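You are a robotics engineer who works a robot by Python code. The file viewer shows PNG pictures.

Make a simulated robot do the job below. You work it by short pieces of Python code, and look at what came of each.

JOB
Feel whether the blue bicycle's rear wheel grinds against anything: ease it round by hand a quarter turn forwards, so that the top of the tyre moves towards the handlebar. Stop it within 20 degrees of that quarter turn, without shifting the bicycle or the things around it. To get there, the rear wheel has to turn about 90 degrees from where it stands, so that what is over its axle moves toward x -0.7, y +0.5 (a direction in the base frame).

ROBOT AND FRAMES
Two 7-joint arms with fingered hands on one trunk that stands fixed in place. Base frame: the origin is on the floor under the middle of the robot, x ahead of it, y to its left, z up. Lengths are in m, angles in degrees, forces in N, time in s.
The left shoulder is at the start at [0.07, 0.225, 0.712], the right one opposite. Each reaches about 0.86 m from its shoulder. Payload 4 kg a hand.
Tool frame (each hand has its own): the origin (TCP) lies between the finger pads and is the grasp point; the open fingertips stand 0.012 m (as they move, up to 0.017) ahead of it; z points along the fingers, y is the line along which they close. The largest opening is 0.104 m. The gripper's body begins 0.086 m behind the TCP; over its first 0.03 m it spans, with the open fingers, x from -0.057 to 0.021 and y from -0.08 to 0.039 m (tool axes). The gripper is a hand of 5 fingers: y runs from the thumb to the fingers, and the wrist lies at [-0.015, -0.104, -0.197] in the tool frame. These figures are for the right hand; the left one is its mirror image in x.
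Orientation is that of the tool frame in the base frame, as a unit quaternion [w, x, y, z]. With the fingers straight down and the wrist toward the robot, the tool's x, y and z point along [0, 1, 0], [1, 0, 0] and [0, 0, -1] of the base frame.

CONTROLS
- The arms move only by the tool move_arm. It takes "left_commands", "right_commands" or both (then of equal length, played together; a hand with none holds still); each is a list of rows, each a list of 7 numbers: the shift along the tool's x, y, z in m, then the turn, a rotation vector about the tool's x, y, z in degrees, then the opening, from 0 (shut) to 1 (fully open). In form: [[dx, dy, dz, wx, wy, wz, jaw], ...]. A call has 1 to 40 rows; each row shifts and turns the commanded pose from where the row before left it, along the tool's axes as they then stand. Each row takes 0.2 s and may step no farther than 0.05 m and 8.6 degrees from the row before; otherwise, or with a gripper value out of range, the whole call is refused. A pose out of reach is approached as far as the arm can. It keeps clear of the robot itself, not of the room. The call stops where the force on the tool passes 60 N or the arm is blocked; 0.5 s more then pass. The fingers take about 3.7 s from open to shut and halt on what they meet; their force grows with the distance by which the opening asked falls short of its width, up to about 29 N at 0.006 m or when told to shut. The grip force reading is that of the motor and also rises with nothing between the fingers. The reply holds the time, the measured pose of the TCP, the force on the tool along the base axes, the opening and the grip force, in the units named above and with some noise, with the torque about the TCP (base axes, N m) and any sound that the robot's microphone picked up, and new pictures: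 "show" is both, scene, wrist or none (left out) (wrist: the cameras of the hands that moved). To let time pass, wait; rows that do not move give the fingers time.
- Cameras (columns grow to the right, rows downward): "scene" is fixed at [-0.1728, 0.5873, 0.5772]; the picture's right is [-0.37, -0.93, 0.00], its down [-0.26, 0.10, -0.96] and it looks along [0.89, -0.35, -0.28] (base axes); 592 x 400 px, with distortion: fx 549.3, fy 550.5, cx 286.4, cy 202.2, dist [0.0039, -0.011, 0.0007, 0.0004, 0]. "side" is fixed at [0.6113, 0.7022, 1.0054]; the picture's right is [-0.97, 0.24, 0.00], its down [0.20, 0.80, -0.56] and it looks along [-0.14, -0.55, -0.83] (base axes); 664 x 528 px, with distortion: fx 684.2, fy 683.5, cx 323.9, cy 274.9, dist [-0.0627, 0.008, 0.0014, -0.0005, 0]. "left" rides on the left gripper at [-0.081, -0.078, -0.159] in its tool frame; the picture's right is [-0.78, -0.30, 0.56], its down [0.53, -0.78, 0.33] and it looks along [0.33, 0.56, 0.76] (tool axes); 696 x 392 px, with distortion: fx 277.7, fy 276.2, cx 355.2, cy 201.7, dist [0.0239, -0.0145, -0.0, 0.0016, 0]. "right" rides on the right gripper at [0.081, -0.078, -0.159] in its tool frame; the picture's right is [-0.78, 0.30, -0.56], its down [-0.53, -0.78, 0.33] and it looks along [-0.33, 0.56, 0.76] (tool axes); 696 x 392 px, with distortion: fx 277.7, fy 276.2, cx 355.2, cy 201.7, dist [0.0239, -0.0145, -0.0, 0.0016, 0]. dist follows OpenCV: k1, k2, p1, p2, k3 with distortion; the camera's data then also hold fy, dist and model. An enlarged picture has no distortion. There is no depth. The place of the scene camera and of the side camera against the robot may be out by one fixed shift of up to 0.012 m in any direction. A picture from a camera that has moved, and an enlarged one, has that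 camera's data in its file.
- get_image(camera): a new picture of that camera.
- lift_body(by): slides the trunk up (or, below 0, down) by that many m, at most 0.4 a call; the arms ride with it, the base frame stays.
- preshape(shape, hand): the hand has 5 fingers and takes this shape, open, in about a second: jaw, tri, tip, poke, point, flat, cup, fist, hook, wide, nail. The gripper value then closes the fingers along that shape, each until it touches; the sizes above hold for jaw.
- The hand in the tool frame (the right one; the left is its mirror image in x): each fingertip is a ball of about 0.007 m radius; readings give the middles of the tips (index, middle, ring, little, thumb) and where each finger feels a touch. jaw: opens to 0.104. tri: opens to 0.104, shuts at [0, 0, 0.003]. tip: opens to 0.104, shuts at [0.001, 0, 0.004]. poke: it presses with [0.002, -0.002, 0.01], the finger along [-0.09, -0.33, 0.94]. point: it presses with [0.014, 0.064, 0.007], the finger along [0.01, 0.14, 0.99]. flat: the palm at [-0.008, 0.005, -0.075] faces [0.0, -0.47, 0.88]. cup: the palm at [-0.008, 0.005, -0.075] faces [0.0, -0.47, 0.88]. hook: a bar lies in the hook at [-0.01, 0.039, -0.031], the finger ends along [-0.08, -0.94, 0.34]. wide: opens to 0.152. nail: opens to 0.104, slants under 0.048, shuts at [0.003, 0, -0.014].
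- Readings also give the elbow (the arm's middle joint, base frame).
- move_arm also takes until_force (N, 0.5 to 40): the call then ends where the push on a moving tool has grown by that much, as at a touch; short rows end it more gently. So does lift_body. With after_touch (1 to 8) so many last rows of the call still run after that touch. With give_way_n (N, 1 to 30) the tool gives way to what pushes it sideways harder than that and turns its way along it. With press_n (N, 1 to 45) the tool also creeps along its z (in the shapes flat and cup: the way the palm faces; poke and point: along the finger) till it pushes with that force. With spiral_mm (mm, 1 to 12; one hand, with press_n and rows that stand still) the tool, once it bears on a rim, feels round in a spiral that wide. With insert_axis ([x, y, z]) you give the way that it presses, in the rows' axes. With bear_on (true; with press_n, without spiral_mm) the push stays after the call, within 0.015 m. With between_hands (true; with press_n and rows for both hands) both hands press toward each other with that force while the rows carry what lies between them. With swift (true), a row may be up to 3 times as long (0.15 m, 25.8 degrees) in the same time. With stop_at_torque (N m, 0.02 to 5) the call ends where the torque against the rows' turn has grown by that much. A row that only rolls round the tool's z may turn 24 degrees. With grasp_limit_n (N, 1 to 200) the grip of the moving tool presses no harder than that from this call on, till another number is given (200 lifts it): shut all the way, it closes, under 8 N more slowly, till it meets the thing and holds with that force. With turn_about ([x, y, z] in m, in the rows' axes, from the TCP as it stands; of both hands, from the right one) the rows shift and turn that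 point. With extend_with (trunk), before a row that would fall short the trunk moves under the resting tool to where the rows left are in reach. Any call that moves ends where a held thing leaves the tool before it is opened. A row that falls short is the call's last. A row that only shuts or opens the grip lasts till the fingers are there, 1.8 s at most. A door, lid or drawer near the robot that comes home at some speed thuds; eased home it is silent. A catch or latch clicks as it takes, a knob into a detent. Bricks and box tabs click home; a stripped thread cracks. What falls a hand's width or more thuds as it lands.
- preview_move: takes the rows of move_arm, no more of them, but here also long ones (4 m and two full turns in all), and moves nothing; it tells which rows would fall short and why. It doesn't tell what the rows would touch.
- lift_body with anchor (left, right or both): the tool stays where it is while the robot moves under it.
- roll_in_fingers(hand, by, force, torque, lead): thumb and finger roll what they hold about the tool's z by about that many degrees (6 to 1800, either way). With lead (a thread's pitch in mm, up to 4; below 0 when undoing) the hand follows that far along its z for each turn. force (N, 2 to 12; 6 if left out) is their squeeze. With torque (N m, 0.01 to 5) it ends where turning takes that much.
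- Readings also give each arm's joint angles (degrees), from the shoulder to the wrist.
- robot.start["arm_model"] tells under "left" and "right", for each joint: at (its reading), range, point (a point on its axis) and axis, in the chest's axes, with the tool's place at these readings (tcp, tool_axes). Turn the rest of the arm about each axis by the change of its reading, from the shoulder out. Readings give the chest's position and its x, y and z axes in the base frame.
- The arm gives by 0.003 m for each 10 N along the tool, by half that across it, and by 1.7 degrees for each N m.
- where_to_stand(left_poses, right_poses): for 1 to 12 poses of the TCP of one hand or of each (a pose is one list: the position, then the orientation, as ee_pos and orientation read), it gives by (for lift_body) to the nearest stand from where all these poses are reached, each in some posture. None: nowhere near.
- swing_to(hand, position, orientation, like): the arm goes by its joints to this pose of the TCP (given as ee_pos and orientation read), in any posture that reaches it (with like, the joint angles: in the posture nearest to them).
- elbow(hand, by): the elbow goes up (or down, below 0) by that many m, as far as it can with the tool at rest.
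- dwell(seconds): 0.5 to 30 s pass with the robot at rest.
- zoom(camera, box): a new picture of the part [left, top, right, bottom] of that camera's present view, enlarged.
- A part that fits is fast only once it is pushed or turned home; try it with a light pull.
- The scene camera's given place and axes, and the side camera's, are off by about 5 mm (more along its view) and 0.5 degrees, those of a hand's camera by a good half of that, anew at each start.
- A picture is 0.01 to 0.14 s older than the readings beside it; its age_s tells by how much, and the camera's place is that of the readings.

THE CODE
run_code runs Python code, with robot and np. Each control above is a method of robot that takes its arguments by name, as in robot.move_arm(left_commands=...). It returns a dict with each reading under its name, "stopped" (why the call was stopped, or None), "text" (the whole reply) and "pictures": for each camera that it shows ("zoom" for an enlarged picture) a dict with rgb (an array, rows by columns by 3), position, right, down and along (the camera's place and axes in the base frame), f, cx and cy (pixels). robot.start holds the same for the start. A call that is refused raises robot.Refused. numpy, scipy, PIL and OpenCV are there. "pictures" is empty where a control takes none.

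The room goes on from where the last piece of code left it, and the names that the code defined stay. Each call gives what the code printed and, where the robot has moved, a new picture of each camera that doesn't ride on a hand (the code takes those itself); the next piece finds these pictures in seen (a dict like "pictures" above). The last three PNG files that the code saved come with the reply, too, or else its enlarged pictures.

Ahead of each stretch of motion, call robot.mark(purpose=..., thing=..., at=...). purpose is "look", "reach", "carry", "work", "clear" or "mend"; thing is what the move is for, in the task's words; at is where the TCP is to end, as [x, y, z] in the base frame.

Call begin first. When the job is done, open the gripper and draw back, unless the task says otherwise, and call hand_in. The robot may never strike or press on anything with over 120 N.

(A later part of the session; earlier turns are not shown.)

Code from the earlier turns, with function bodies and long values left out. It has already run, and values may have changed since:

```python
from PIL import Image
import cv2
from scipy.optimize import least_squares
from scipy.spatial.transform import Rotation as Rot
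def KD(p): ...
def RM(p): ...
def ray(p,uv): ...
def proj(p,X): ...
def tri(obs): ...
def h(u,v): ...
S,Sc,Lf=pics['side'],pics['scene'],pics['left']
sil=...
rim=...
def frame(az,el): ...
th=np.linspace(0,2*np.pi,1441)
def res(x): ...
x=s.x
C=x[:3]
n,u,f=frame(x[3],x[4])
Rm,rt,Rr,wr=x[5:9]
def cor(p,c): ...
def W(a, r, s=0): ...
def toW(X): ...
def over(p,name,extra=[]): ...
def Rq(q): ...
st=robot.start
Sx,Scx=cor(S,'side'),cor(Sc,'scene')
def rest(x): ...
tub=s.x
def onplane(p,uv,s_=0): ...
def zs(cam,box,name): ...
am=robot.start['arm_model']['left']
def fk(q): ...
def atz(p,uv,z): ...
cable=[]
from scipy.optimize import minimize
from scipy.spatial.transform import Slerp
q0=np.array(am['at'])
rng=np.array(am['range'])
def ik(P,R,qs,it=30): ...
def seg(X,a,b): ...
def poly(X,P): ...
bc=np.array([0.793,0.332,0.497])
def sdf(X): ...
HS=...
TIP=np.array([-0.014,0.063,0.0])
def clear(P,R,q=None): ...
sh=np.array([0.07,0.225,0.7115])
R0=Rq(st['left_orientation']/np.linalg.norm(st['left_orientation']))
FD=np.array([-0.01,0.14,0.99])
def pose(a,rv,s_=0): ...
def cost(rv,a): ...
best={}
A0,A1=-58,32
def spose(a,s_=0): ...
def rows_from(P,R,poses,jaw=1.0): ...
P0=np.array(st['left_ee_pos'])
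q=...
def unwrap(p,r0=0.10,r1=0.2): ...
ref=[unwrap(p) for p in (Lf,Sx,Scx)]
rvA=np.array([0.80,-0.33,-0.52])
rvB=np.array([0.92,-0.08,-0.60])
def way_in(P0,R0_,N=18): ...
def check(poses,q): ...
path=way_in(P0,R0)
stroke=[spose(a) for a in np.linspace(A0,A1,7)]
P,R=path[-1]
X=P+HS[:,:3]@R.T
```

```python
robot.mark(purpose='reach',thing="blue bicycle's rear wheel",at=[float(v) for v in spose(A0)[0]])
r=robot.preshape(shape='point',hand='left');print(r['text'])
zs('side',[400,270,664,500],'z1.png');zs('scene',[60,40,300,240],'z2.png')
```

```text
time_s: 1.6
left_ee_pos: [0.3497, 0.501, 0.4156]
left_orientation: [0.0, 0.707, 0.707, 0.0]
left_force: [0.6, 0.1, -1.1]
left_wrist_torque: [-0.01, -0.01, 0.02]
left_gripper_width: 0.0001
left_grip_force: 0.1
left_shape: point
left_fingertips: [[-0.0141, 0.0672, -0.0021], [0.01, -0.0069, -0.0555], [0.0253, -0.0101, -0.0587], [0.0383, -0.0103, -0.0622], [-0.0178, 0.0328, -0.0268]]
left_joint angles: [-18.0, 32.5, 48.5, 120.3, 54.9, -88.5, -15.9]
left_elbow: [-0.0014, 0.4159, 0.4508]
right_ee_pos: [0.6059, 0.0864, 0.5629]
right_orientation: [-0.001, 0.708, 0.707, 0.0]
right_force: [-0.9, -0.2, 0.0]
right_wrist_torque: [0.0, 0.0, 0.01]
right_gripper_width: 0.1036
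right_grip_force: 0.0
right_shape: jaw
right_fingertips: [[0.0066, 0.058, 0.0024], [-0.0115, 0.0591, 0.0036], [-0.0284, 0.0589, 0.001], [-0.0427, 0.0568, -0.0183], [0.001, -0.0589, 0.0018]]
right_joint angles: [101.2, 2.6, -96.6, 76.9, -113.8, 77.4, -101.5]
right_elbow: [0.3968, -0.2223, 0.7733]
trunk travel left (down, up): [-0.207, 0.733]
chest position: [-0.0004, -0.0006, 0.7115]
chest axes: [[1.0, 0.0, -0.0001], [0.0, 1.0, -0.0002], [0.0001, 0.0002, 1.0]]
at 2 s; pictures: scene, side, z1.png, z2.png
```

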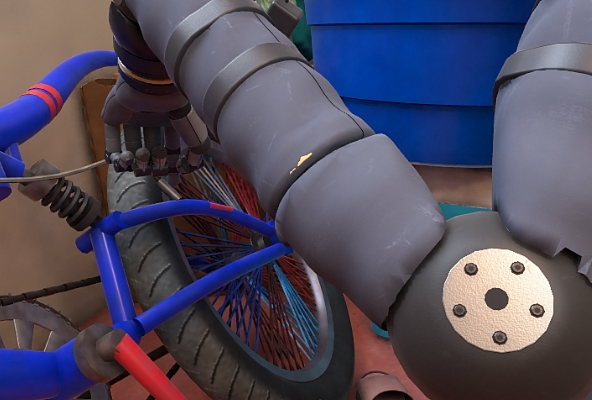

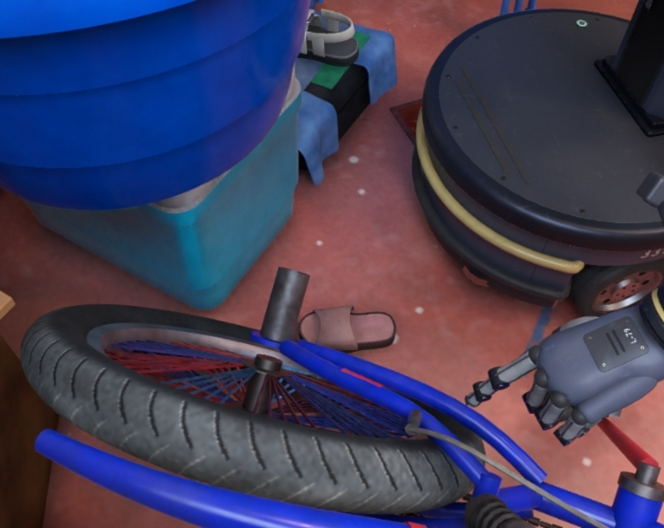

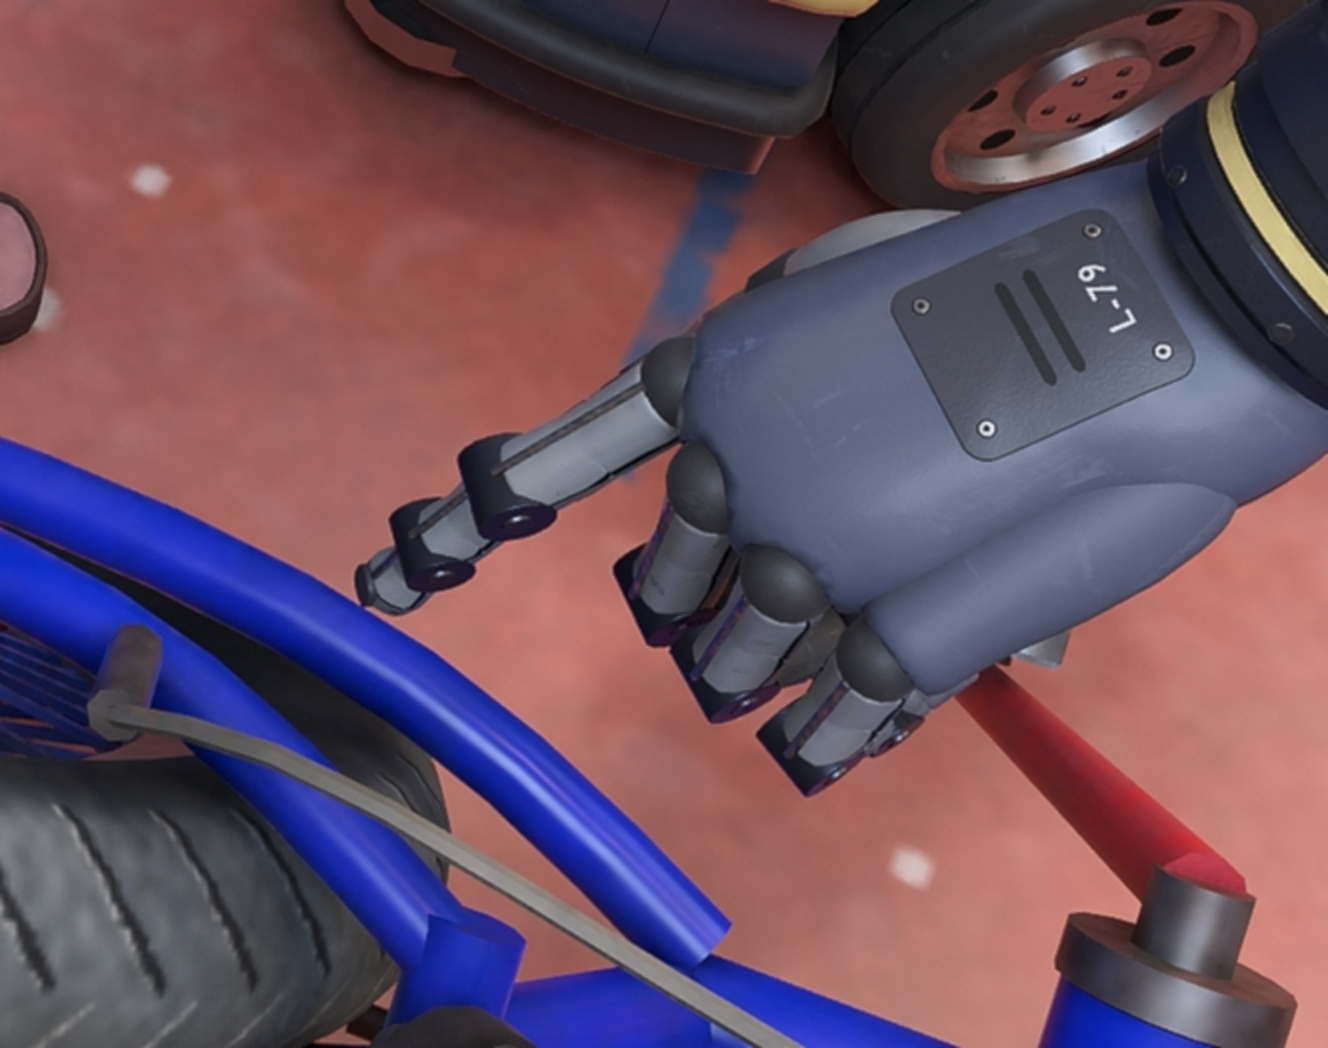

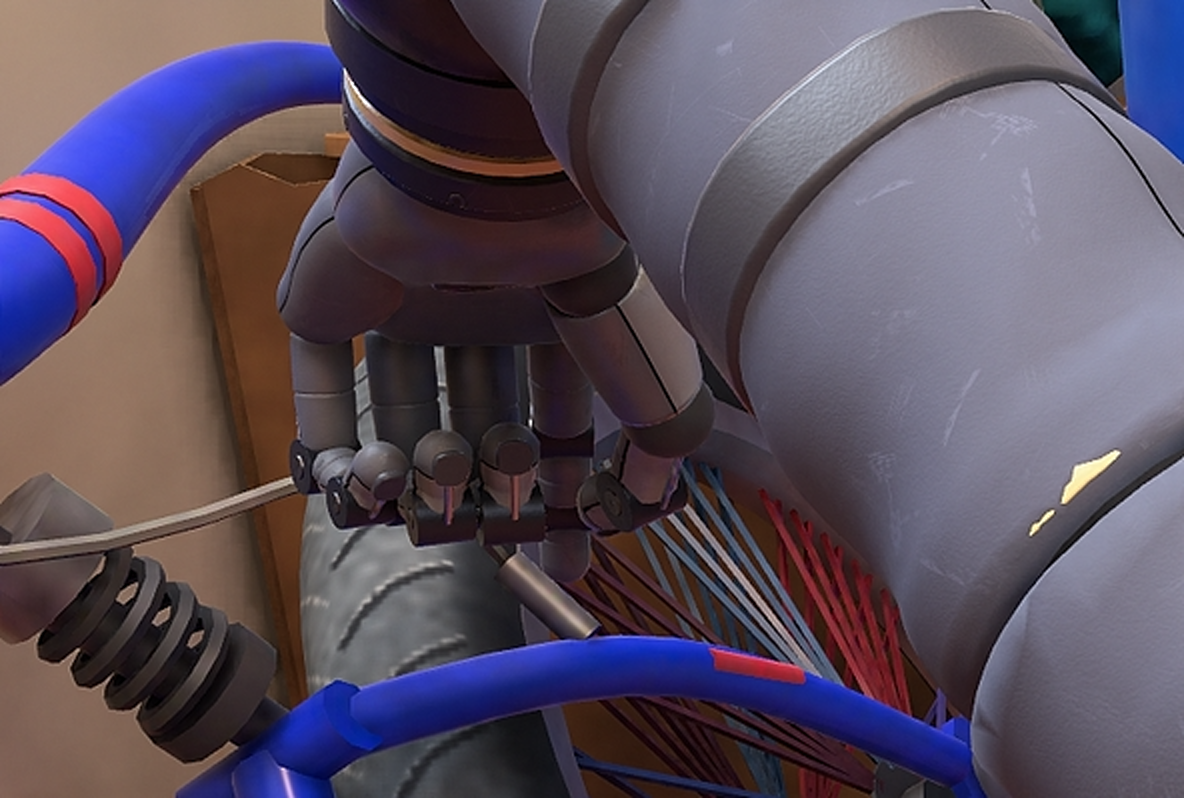

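```python
TIP=np.array([-0.0141,0.0665,-0.002])
HS=np.r_[HS,[[-0.018,0.033,-0.027,0.009],[-0.02,0.005,-0.028,0.011],[-0.03,-0.02,-0.05,0.013]]]
def cur(r):
    q=np.array(r['left_orientation']);return np.array(r['left_ee_pos']),Rq(q/np.linalg.norm(q))
def rep(r):
    P,R=cur(r);t=P+R@np.array(r['left_fingertips'][0]);w=toW(t);a=np.radians(w[0]);F=np.array(r['left_force'])
    print(r['text']);print('TIP',t.round(4),w,'F n/tan/rad',np.round([F@n,F@(-np.sin(a)*u+np.cos(a)*f),F@(np.cos(a)*u+np.sin(a)*f)],1));return t
Pc,Rc=cur(r);path=way_in(Pc,Rc)
robot.mark(purpose='reach',thing="blue bicycle's rear wheel",at=[float(v) for v in spose(A0)[0]])
r=robot.move_arm(left_commands=rows_from(Pc,Rc,path),show='wrist');Pc,Rc=path[-1]
t=rep(r);L1=r['pictures']['left']
over(L1,'o_left.png',[t,W(A0,Rm,rt)])
over(cor(robot.get_image(camera='side')['pictures']['side'],'side'),'o_side.png',[t,W(A0,Rm,rt)])
```

```text
time_s: 5.8
left_ee_pos: [0.7282, 0.2881, 0.3813]
left_orientation: [-0.158, 0.796, 0.441, 0.383]
left_force: [0.1, -1.2, -0.2]
left_wrist_torque: [0.02, 0.01, -0.02]
left_gripper_width: 0.096
left_grip_force: 0.1
left_shape: point
left_fingertips: [[-0.0137, 0.0618, -0.0001], [0.0099, -0.0082, -0.0583], [0.0249, -0.009, -0.0622], [0.0372, -0.0097, -0.0674], [-0.0176, 0.0307, -0.0277]]
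left_joint angles: [35.2, 21.7, -28.1, 77.9, -2.1, -49.0, -18.1]
left_elbow: [0.2649, 0.339, 0.4669]
right_ee_pos: [0.6059, 0.0864, 0.5629]
right_orientation: [-0.001, 0.708, 0.707, 0.0]
right_force: [-0.4, -0.1, 0.0]
right_wrist_torque: [0.02, -0.01, 0.01]
right_gripper_width: 0.1036
right_grip_force: 0.1
right_shape: jaw
right_fingertips: [[0.0066, 0.058, 0.0024], [-0.0115, 0.0591, 0.0036], [-0.0284, 0.0589, 0.001], [-0.0427, 0.0568, -0.0183], [0.001, -0.0589, 0.0018]]
right_joint angles: [101.3, 2.6, -96.6, 76.9, -113.8, 77.4, -101.5]
right_elbow: [0.3968, -0.2223, 0.7733]
left joints allow a turn about the tool's z of: [100.0, -120.0]
trunk travel left (down, up): [-0.207, 0.733]
chest position: [-0.0003, -0.0006, 0.7114]
chest axes: [[1.0, 0.0, -0.0002], [0.0, 1.0, -0.0001], [0.0002, 0.0001, 1.0]]
TIP [0.7747 0.2454 0.3764] [-57.71    0.234   0.064] F n/tan/rad [ 0.7 -1.   0.3]
at 6 s; pictures: scene, side, o_left.png, o_side.png
```

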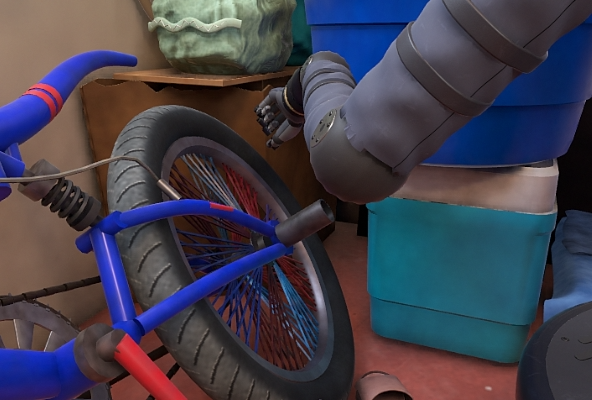

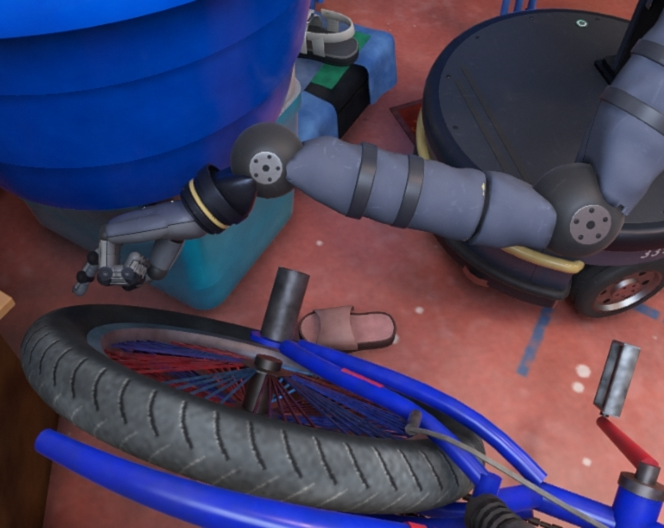

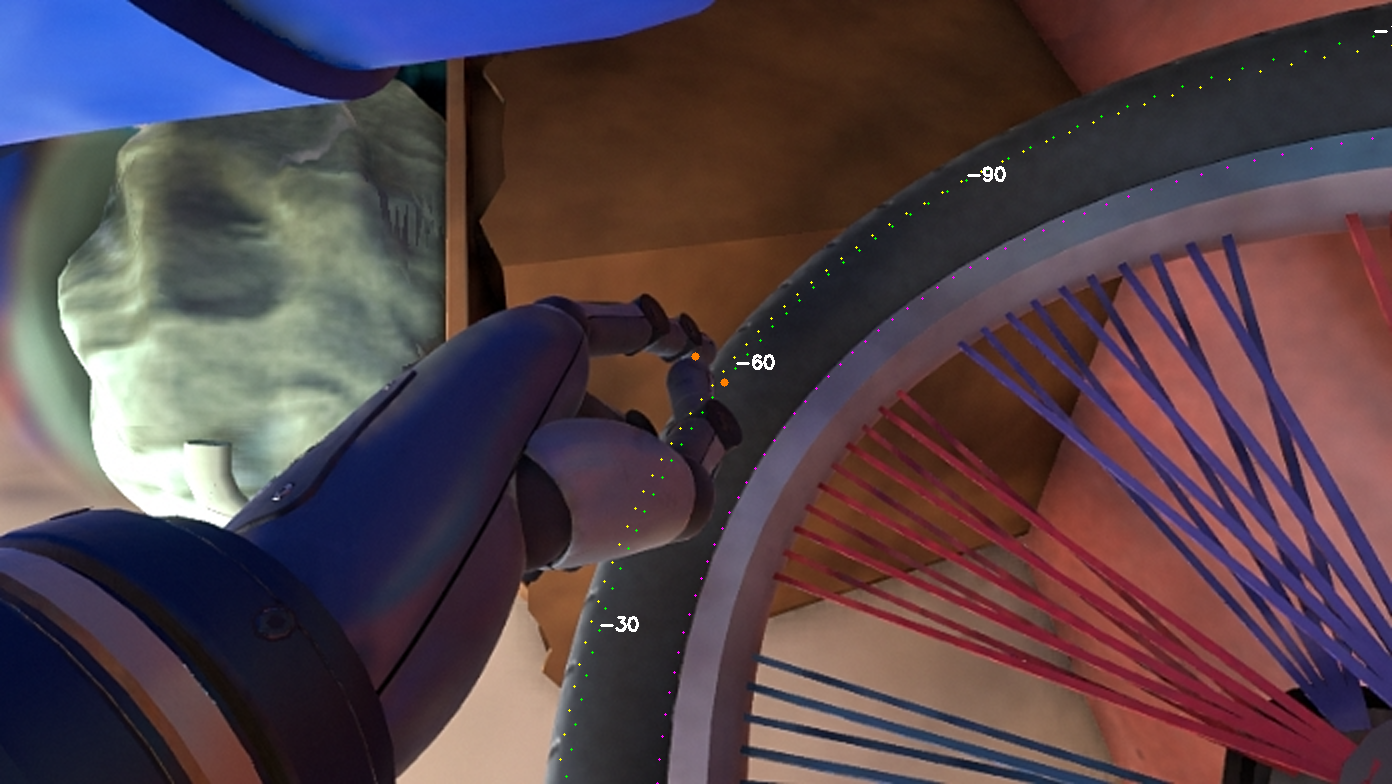

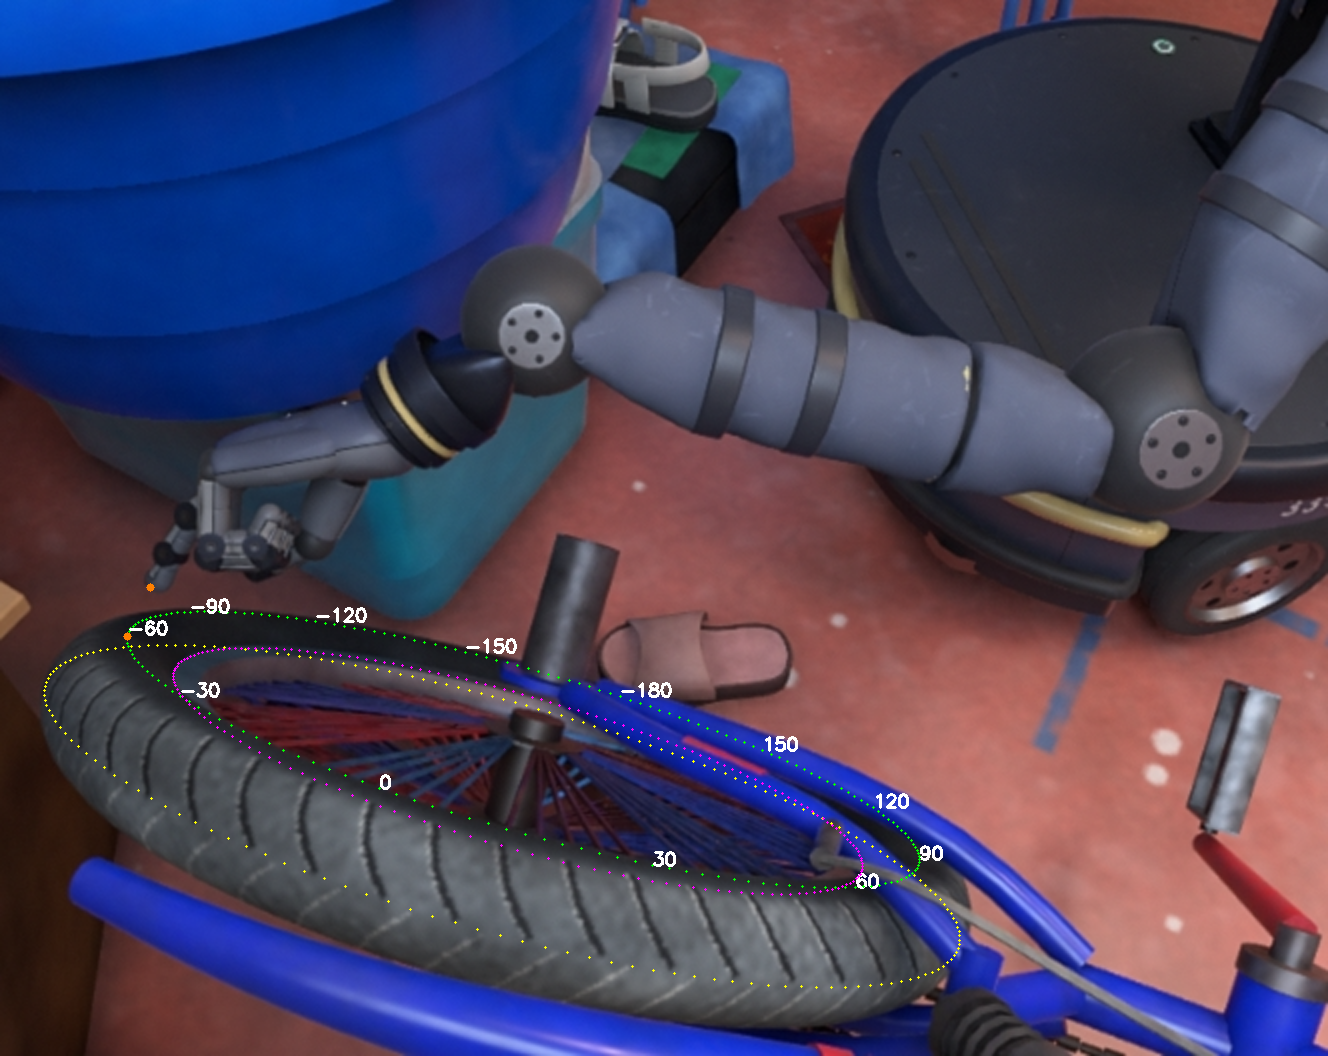

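```python
S1=seen['side'];Sc1=seen['scene']
views=[('left',Lf,sil['left'],rim['left']),('side',S,sil['side'],rim['side']),
('scene',Sc,sil['scene']+[(222,320),(250,252),(300,216),(345,209),(400,221),(460,256),(520,310)],rim['scene']),
('left',L1,[(548,770),(560,690),(578,620),(595,570),(745,325),(800,268),(870,212),(950,160),(1050,110),(1150,70),(1260,35),(1370,6)],[(667,770),(672,690),(688,610),(708,550),(750,470),(800,403),(860,342),(930,285),(1000,243),(1100,197),(1200,164),(1300,140),(1385,128)])]
tipobs=[('side',S,t,(158,582)),('side',S,np.array([0.4169,0.4869,0.4177]),(946,800))]
def camc(c,p,x):
    k={'side':9,'scene':15,'left':21}[c];q=dict(p);M=RM(p)
    q['position']=p['position']+x[k:k+3]@M
    M2=Rot.from_rotvec(x[k+3:k+6]).as_matrix()@M;q['right'],q['down'],q['along']=M2;return q
def res2(x):
    C=x[:3];n,u,f=frame(x[3],x[4]);R,r,Rr,w=x[5:9];out=[]
    ring=np.outer(np.cos(th),u)+np.outer(np.sin(th),f)
    for c,p,a,b in views:
        p=camc(c,p,x);o=p['position']
        for pts,P,rr in ((a,C+R*ring,r),(b,C+w*n+Rr*ring,0)):
            d=ray(p,[h(*q) for q in pts]);V=P-o
            dist=np.sqrt(np.maximum((V**2).sum(1)[None]-(d@V.T)**2,0)).min(1)
            if rr==0:
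                t_=((C+w*n-o)@n)/(d@n);Q=o+t_[:,None]*d-(C+w*n);dist=dist*np.sign(np.linalg.norm(Q,axis=1)-Rr)
            out+=list(dist-rr)
    for c,p,X,uv in tipobs:
        out+=list((proj(camc(c,p,x),X)[0]-h(*uv))*0.001)
    for k,sp,sr in ((9,.009,.009),(15,.009,.009),(21,.003,.005)):
        out+=list(x[k:k+3]/sp*0.001)+list(x[k+3:k+6]/sr*0.001)
    return np.array(out)
s=least_squares(res2,np.r_[x[:9],np.zeros(18)],loss='soft_l1',f_scale=0.002);x2=s.x
print(x2.round(4),np.degrees(x2[3:5]),np.abs(s.fun).max(),s.fun.std())
old=[W(a,Rm,rt) for a in (-58,-13,32)]
C=x2[:3];n,u,f=frame(x2[3],x2[4]);Rm,rt,Rr,wr=x2[5:9]
print([toW(o) for o in old],toW(t))
Sx,Scx=camc('side',S,x2),camc('scene',Sc,x2)
print('board',tri([(Sx,(14,296)),(Scx,(222,82))]))
ref=[unwrap(camc('left',L1,x2)),unwrap(camc('side',S1,x2)),unwrap(camc('scene',Sc1,x2))];Image.fromarray(np.vstack(ref)).save('ref.png')
over(camc('left',L1,x2),'o_left.png',[t]);over(camc('scene',Sc1,x2),'o_scene.png',[t,bc])
```

```text
[ 6.0330e-01  3.4250e-01  2.3300e-01  4.1134e+00  6.1000e-01  2.4100e-01
  3.4800e-02  2.1200e-01  1.9200e-02 -8.0000e-04  9.8000e-03  3.2000e-03
 -9.0000e-03  6.0000e-04 -1.0000e-04 -3.5000e-03  9.3000e-03  2.0000e-04
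  8.6000e-03 -4.7000e-03  6.4000e-03  2.3000e-03  8.0000e-04 -4.6000e-03
  1.1000e-03  7.6000e-03 -3.9000e-03] [235.67765835  34.94866662] 0.004650583031670521 0.0010525820932166536
[array([-5.7379e+01,  2.3800e-01,  3.9000e-02]), array([-12.554,   0.241,   0.039]), array([31.957,  0.242,  0.039])] [-57.097   0.234   0.069]
board (array([0.80233387, 0.32395571, 0.48980109]), [0.0021, 0.0021])
at 6 s; pictures: ref.png, o_left.png, o_scene.png
```

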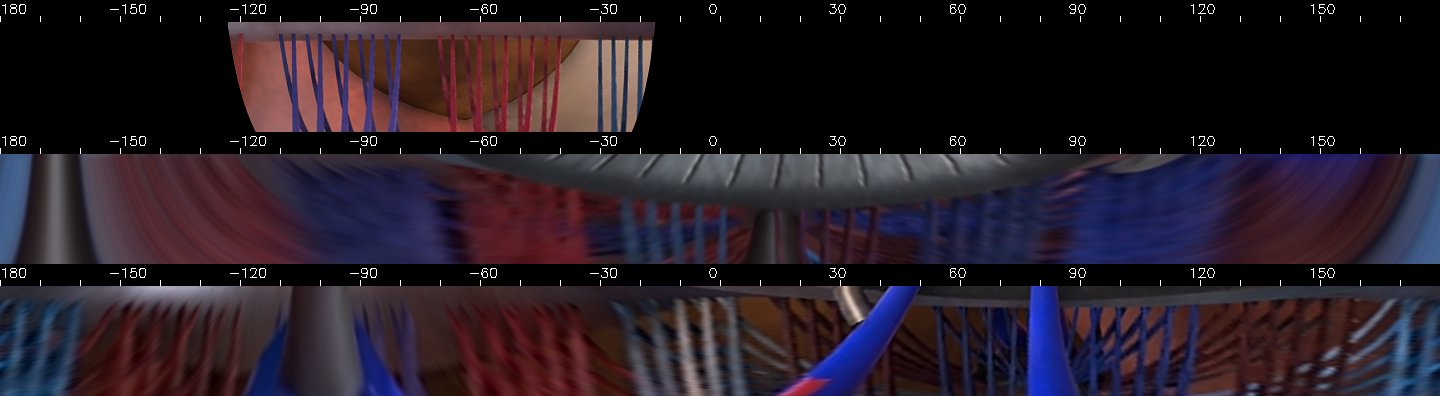

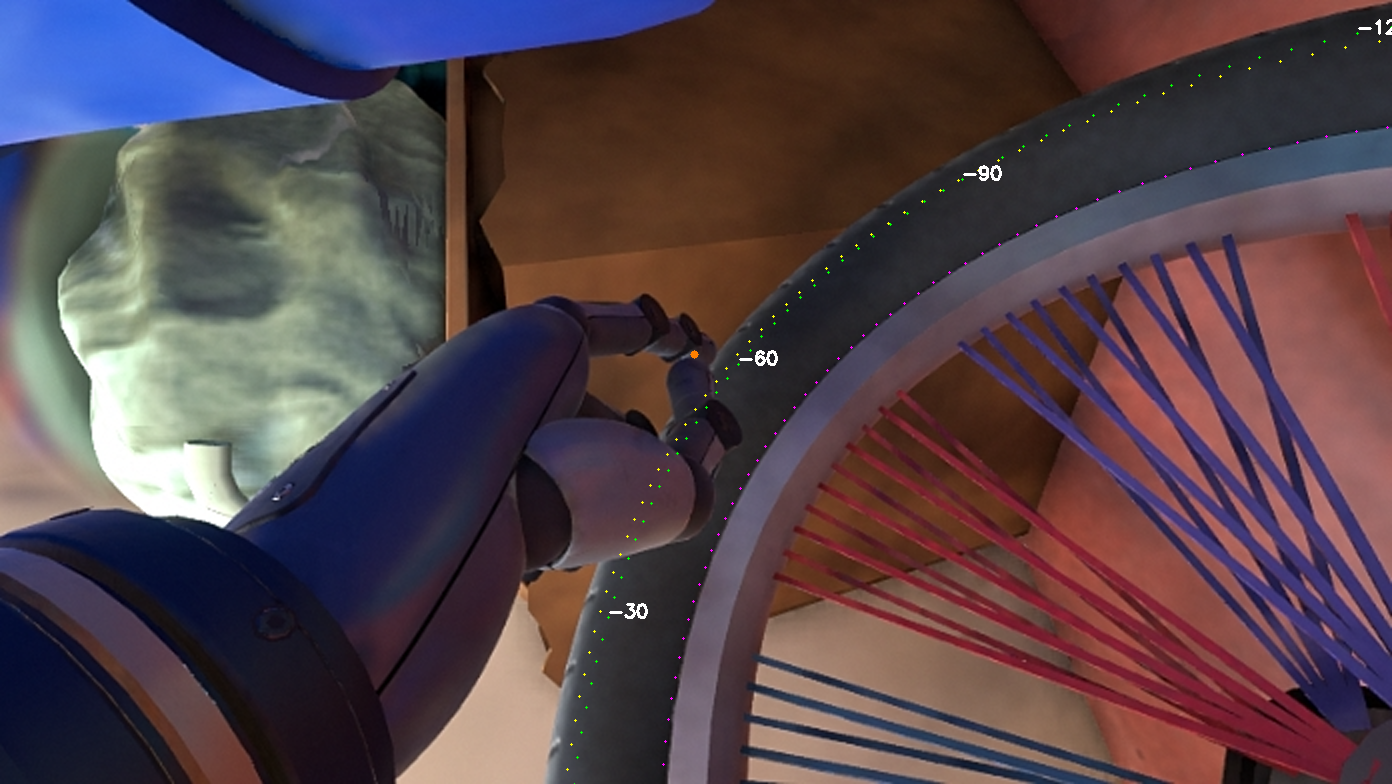

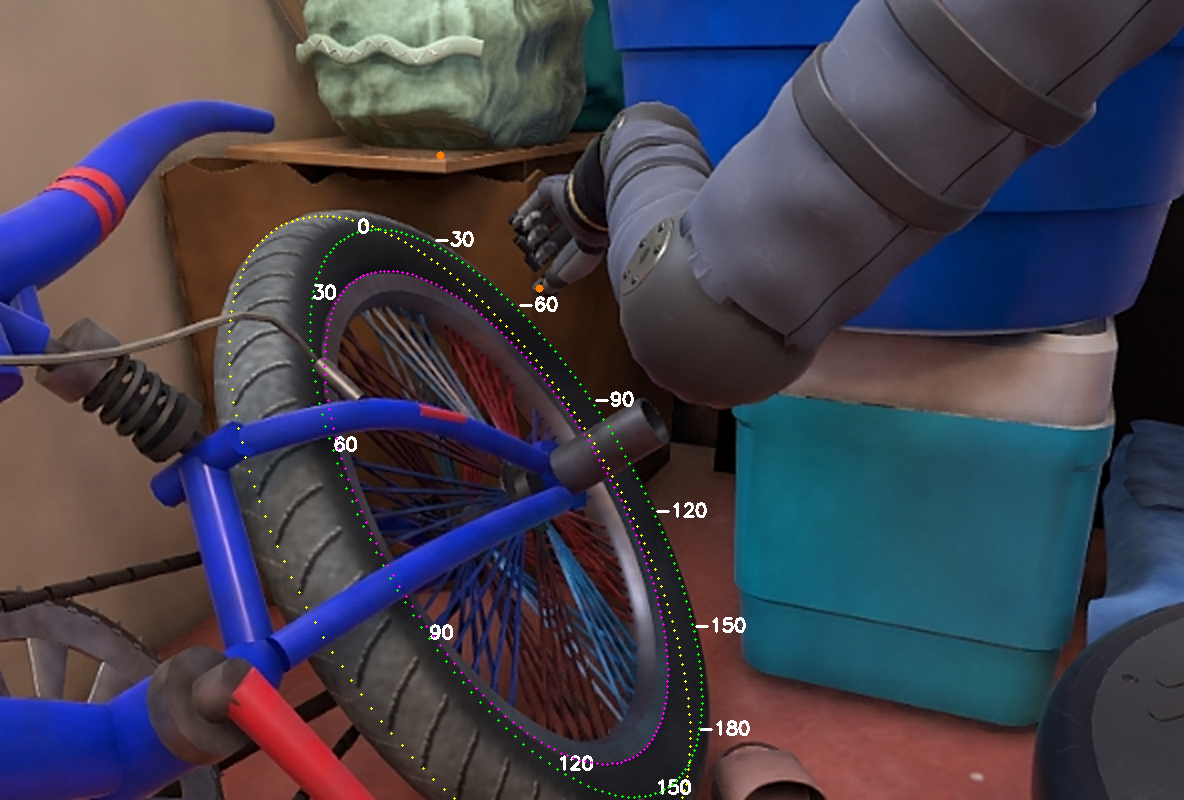

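```python
TIP=np.array([-0.0137,0.062,0.0])
path=[spose(A0,s_) for s_ in (0.019,0.012,0.007,0.003,0.0,-0.002,-0.004,-0.006,-0.008,-0.010)]
robot.mark(purpose='reach',thing="blue bicycle's rear wheel",at=[float(v) for v in spose(A0)[0]])
r=robot.move_arm(left_commands=rows_from(Pc,Rc,path),until_force=3.5,show='wrist')
t=rep(r)
zs('side',[0,200,220,375],'z1.png')
```

```text
time_s: 8.6
left_ee_pos: [0.7487, 0.3043, 0.3638]
left_orientation: [-0.156, 0.796, 0.441, 0.383]
left_force: [-1.4, 0.1, 1.7]
left_wrist_torque: [-0.08, -0.06, -0.08]
left_gripper_width: 0.096
left_grip_force: 0.0
left_shape: point
left_fingertips: [[-0.0142, 0.0637, 0.0003], [0.0099, -0.0082, -0.0583], [0.0249, -0.009, -0.0622], [0.0372, -0.0097, -0.0674], [-0.0176, 0.0307, -0.0277]]
left_touch: [[-0.0129, 0.062, 0.0045], -, -, -, -]
left_joint angles: [37.8, 21.0, -28.4, 69.0, -0.9, -42.4, -19.1]
left_elbow: [0.2756, 0.3326, 0.4758]
right_ee_pos: [0.6058, 0.0864, 0.563]
right_orientation: [-0.001, 0.708, 0.707, 0.0]
right_force: [0.2, -0.1, 0.2]
right_wrist_torque: [-0.03, -0.03, 0.01]
right_gripper_width: 0.1036
right_grip_force: 0.0
right_shape: jaw
right_fingertips: [[0.0066, 0.058, 0.0024], [-0.0115, 0.0591, 0.0036], [-0.0284, 0.0589, 0.001], [-0.0427, 0.0568, -0.0183], [0.001, -0.0589, 0.0018]]
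right_joint angles: [101.3, 2.6, -96.6, 76.9, -113.8, 77.4, -101.5]
right_elbow: [0.3968, -0.2223, 0.7733]
left joints allow a turn about the tool's z of: [80.0, -100.0]
trunk travel left (down, up): [-0.207, 0.733]
chest position: [-0.0005, -0.0007, 0.7114]
chest axes: [[1.0, 0.0, 0.0001], [0.0, 1.0, 0.0], [-0.0001, 0.0, 1.0]]
stopped in row 10 (left hand): the force on the tool changed by as much as was asked; the commanded pose now lies on the row's line, as far along as the tool got
TIP [0.7967 0.2604 0.3587] [-5.8419e+01  2.4200e-01  3.8000e-02] F n/tan/rad [ 1.6  1.5 -0.5]
at 9 s; pictures: scene, side, z1.png
```

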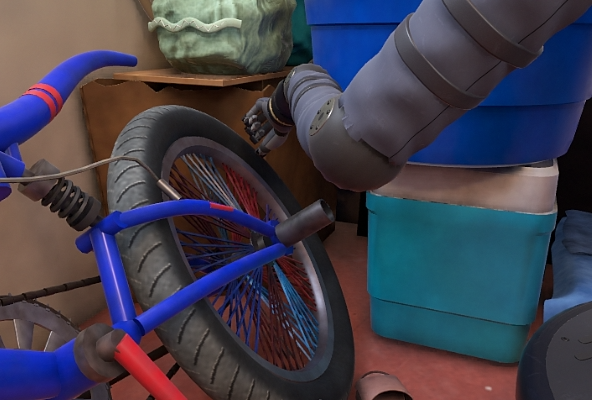

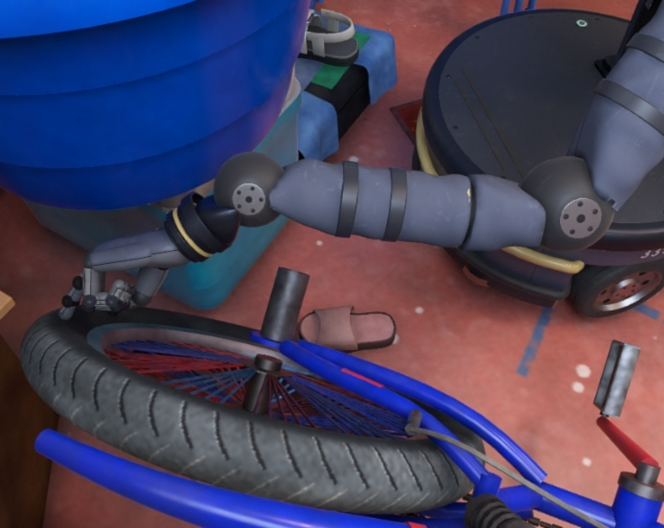

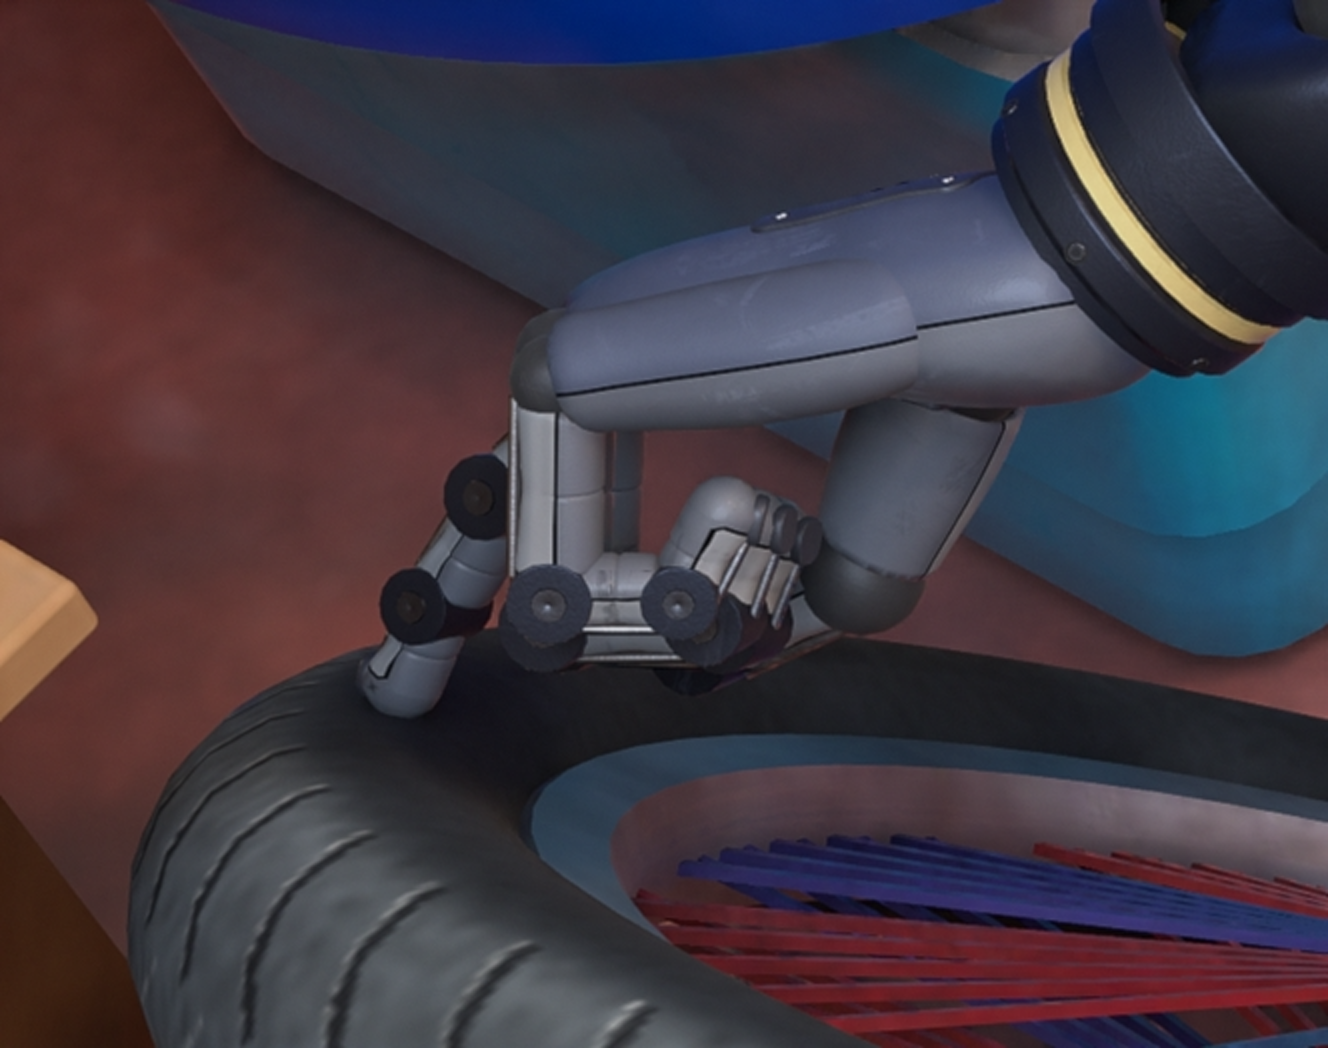

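```python
Pc,Rc=cur(r);s0=toW(Pc+Rc@TIP)[2]-rt-0.007;print(s0)
Pc,Rc=spose(A0,s0)
steps=[0,0,0.5,1,1.5,2]+[2.5]*9+[1.5,1]
angs=A0+np.cumsum(steps);print(angs[-1])
path=[spose(a,s0) for a in angs]
robot.mark(purpose='work',thing="blue bicycle's rear wheel",at=[float(v) for v in spose(A1,s0)[0]])
r=robot.move_arm(left_commands=rows_from(Pc,Rc,path),press_n=6,show='wrist');Pc,Rc=path[-1]
t=rep(r)
def cmp(r,name='cmp.png'):
    a=robot.get_image(camera='side')['pictures']['side'];b=robot.get_image(camera='scene')['pictures']['scene'];l=robot.get_image(camera='left')['pictures']['left']
    Image.fromarray(np.vstack([ref[0],unwrap(camc('left',l,x2)),ref[1],unwrap(camc('side',a,x2)),ref[2],unwrap(camc('scene',b,x2))])).save(name);return a,b,l
cmp(r);zs('side',[0,220,280,440],'z1.png')
```

```text
-0.0037508019656573932
-28.0
time_s: 12.5
left_ee_pos: [0.7064, 0.3934, 0.4376]
left_orientation: [-0.187, 0.803, 0.425, 0.373]
left_force: [-4.3, -9.5, 5.1]
left_wrist_torque: [-0.37, -0.28, -0.65]
left_gripper_width: 0.0
left_grip_force: 0.0
left_shape: point
left_fingertips: [[-0.0134, 0.0626, -0.0004], [0.0099, -0.0082, -0.0583], [0.0249, -0.009, -0.0622], [0.0372, -0.0097, -0.0674], [-0.0176, 0.0307, -0.0277]]
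left_touch: [[-0.0141, 0.0646, 0.0049], -, -, -, -]
left_joint angles: [36.6, 36.6, -25.3, 84.3, 16.2, -53.1, -28.5]
left_elbow: [0.2472, 0.4157, 0.5054]
right_ee_pos: [0.6062, 0.085, 0.5632]
right_orientation: [-0.001, 0.708, 0.707, 0.0]
right_force: [0.0, 0.2, -0.4]
right_wrist_torque: [-0.03, 0.03, -0.01]
right_gripper_width: 0.1036
right_grip_force: 0.0
right_shape: jaw
right_fingertips: [[0.0066, 0.058, 0.0024], [-0.0115, 0.0591, 0.0036], [-0.0284, 0.0589, 0.001], [-0.0427, 0.0568, -0.0183], [0.001, -0.0589, 0.0018]]
right_joint angles: [101.3, 2.6, -96.6, 76.9, -113.8, 77.4, -101.5]
right_elbow: [0.3968, -0.2223, 0.7733]
left joints allow a turn about the tool's z of: [110.0, -150.0]
trunk travel left (down, up): [-0.207, 0.733]
chest position: [-0.002, 0.0, 0.7112]
chest axes: [[1.0, 0.0, 0.001], [0.0, 1.0, 0.0008], [-0.001, -0.0008, 1.0]]
TIP [0.7529 0.3503 0.4287] [-29.281   0.244   0.038] F n/tan/rad [11.3 -2.4 -0.6]
at 13 s; pictures: scene, side, cmp.png, z1.png
```

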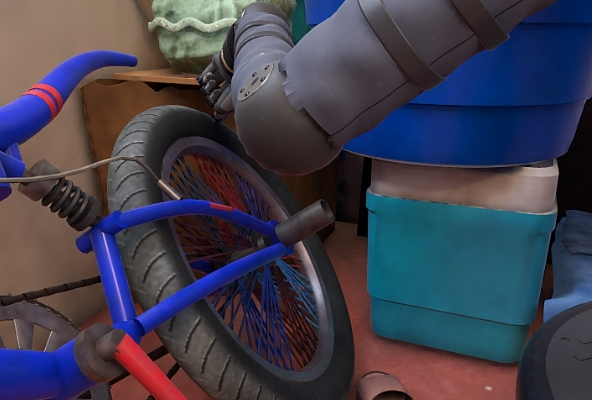

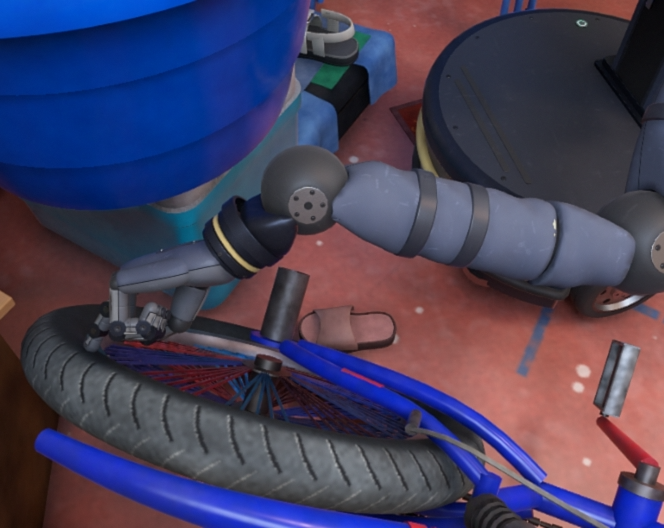

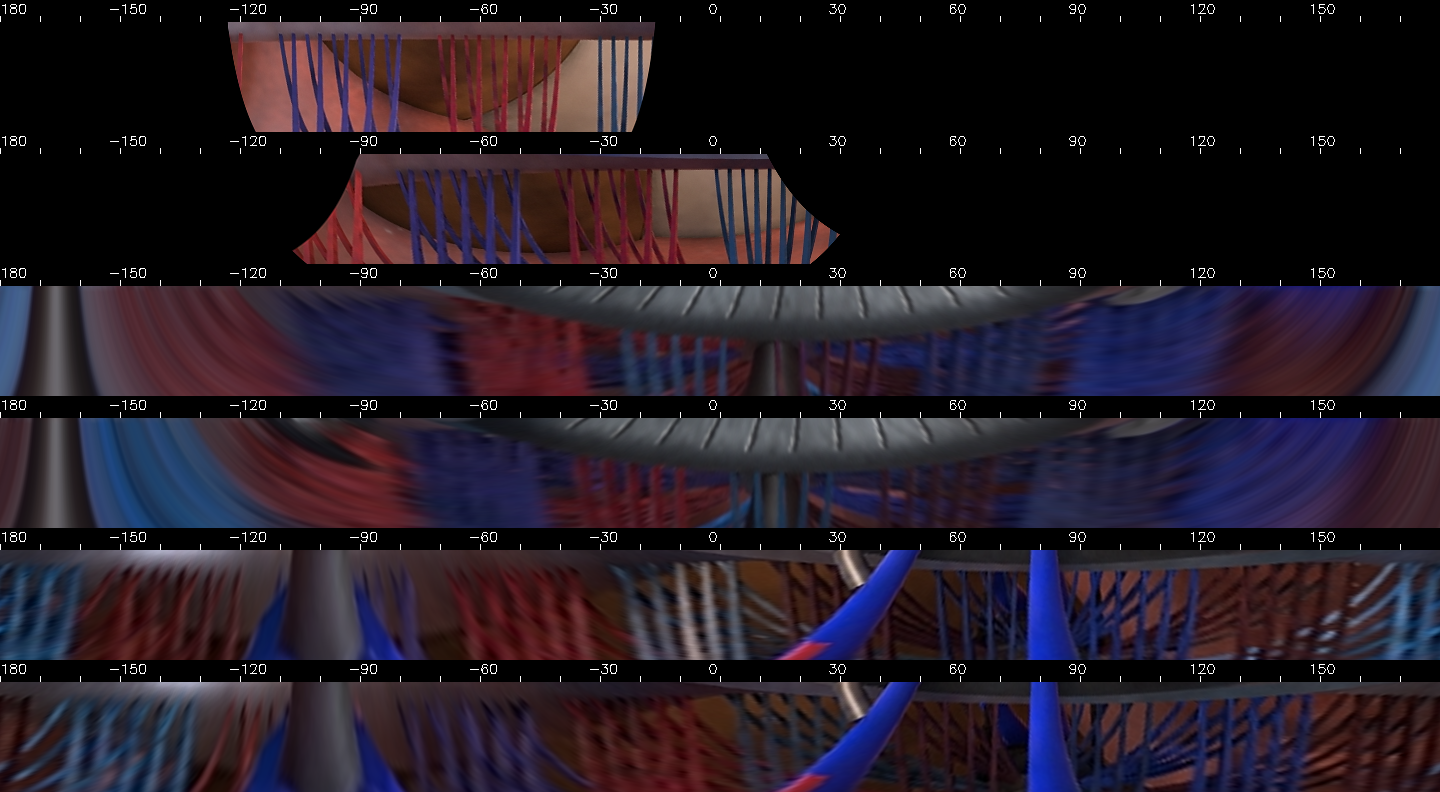

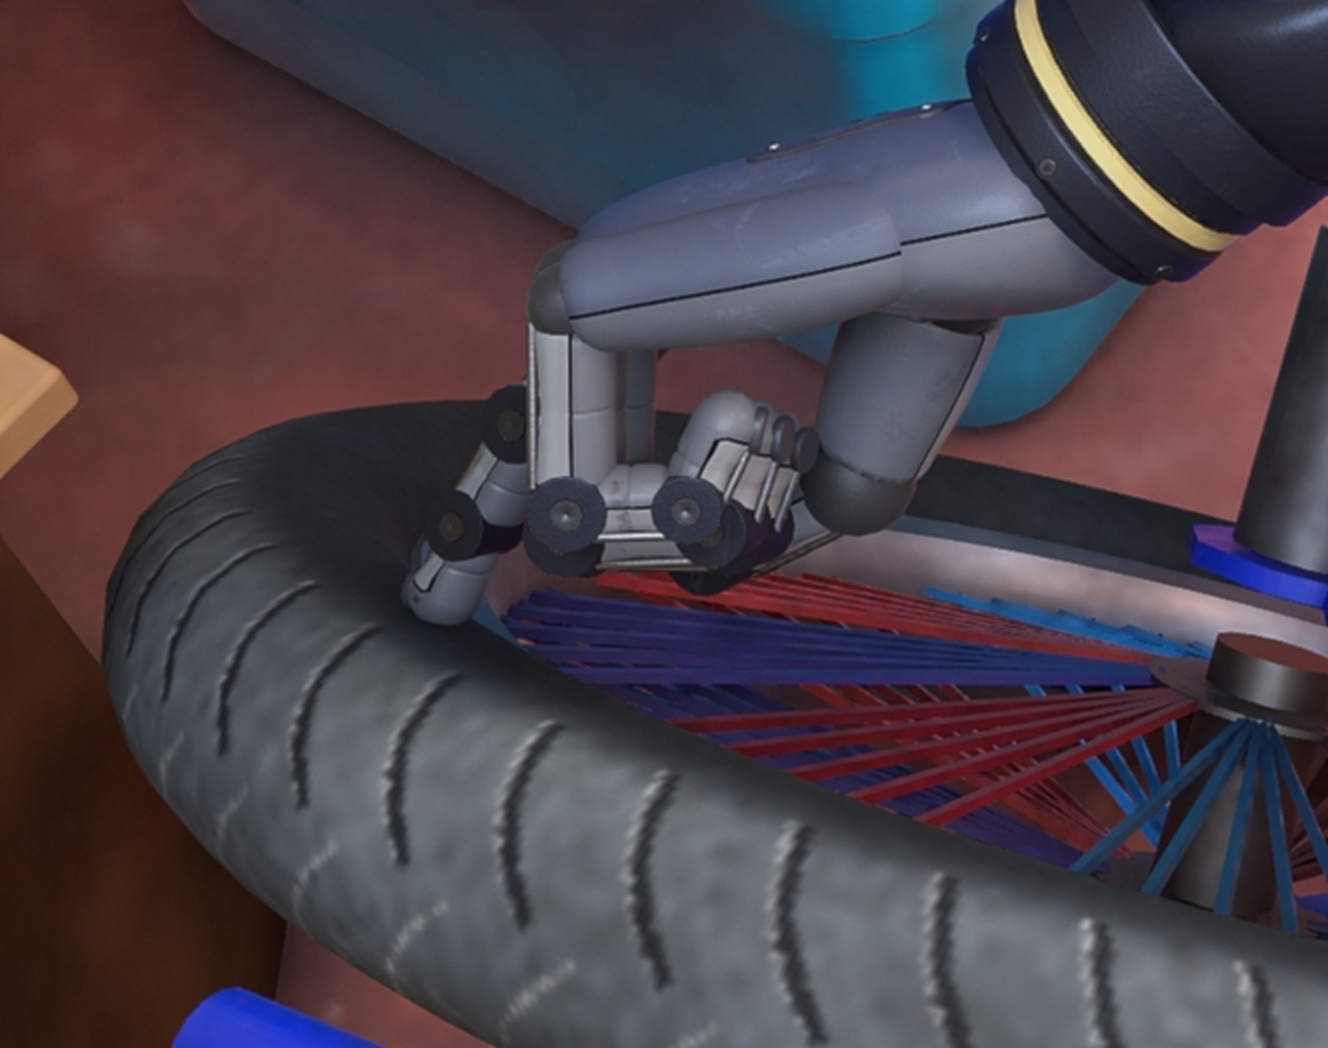

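```python
cs=np.array([(0,360),(60,358),(110,352),(160,340),(190,328),(218,320),(240,314),(270,319),(300,340),(320,359)],float)
cs=np.c_[np.arange(0,321),np.interp(np.arange(0,321),cs[:,0],cs[:,1])]
cable=[None,None]
for q in [(860,865),(900,882),(950,907),(1000,936),(1060,972),(1120,1008),(1170,1037)]:
    b=min((tri([(Sx,h(*q)),(Scx,h(*c))]) for c in cs),key=lambda t:t[1][0]);print('cable',b[0].round(3),toW(b[0]),b[1]);cable.append(b[0])
check([spose(a,s0) for a in (-20,-5,10,20,26,30,33)],np.array(r['left_joint angles']))
P,R=spose(33,s0);X=P+HS[:,:3]@R.T;print((sdf(X)['brake']-HS[:,3]).round(3))
```

```text
cable [0.466 0.508 0.418] [48.038  0.278  0.058] [0.0, 0.0]
cable [0.456 0.525 0.434] [47.857  0.303  0.06 ] [0.0001, 0.0001]
cable [0.441 0.543 0.441] [49.296  0.326  0.058] [0.0, 0.0]
cable [0.425 0.56  0.44 ] [51.393  0.345  0.054] [0.0001, 0.0001]
cable [0.406 0.58  0.439] [5.3739e+01 3.6800e-01 4.8000e-02] [0.0, 0.0]
cable [0.388 0.6   0.439] [5.5588e+01 3.9100e-01 4.3000e-02] [0.0001, 0.0001]
cable [0.374 0.616 0.44 ] [5.6724e+01 4.1100e-01 3.9000e-02] [0.0, 0.0]
[0.68  0.419 0.453] [ 35.  41. -24.  90.  18. -58. -29.] [('tyre', 0.016), ('fender', 0.068), ('board', 0.079), ('brake', 0.128)] tip tyre -0.004
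[0.634 0.459 0.467] [ 29.  50. -20.  98.  24. -60. -29.] [('tyre', 0.018), ('fender', 0.063), ('stay', 0.13), ('brake', 0.131)] tip tyre -0.004
[0.582 0.492 0.467] [ 18.  60. -14. 105.  29. -59. -27.] [('tyre', 0.024), ('fender', 0.057), ('brake', 0.083), ('stay', 0.106)] tip tyre -0.004
[0.545 0.509 0.46 ] [  6.  67.  -7. 110.  30. -56. -23.] [('tyre', 0.024), ('brake', 0.053), ('fender', 0.058), ('stay', 0.085)] tip tyre -0.004
[0.523 0.518 0.453] [ -3.  70.  -2. 112.  30. -54. -20.] [('tyre', 0.024), ('brake', 0.037), ('fender', 0.059), ('stay', 0.072)] tip tyre -0.004
[0.508 0.522 0.447] [-11.  72.   3. 114.  29. -53. -18.] [('tyre', 0.024), ('brake', 0.026), ('fender', 0.061), ('stay', 0.064)] tip tyre -0.004
[0.497 0.525 0.442] [-17.  72.   7. 115.  28. -52. -17.] [('brake', 0.014), ('tyre', 0.024), ('stay', 0.056), ('fender', 0.063)] tip tyre -0.004
[0.054 0.059 0.071 0.101 0.056 0.073 0.086 0.04  0.056 0.071 0.014 0.025
 0.06  0.069 0.105 0.146 0.135 0.034 0.017 0.024]
at 13 s; pictures: none, as the robot has not moved
```

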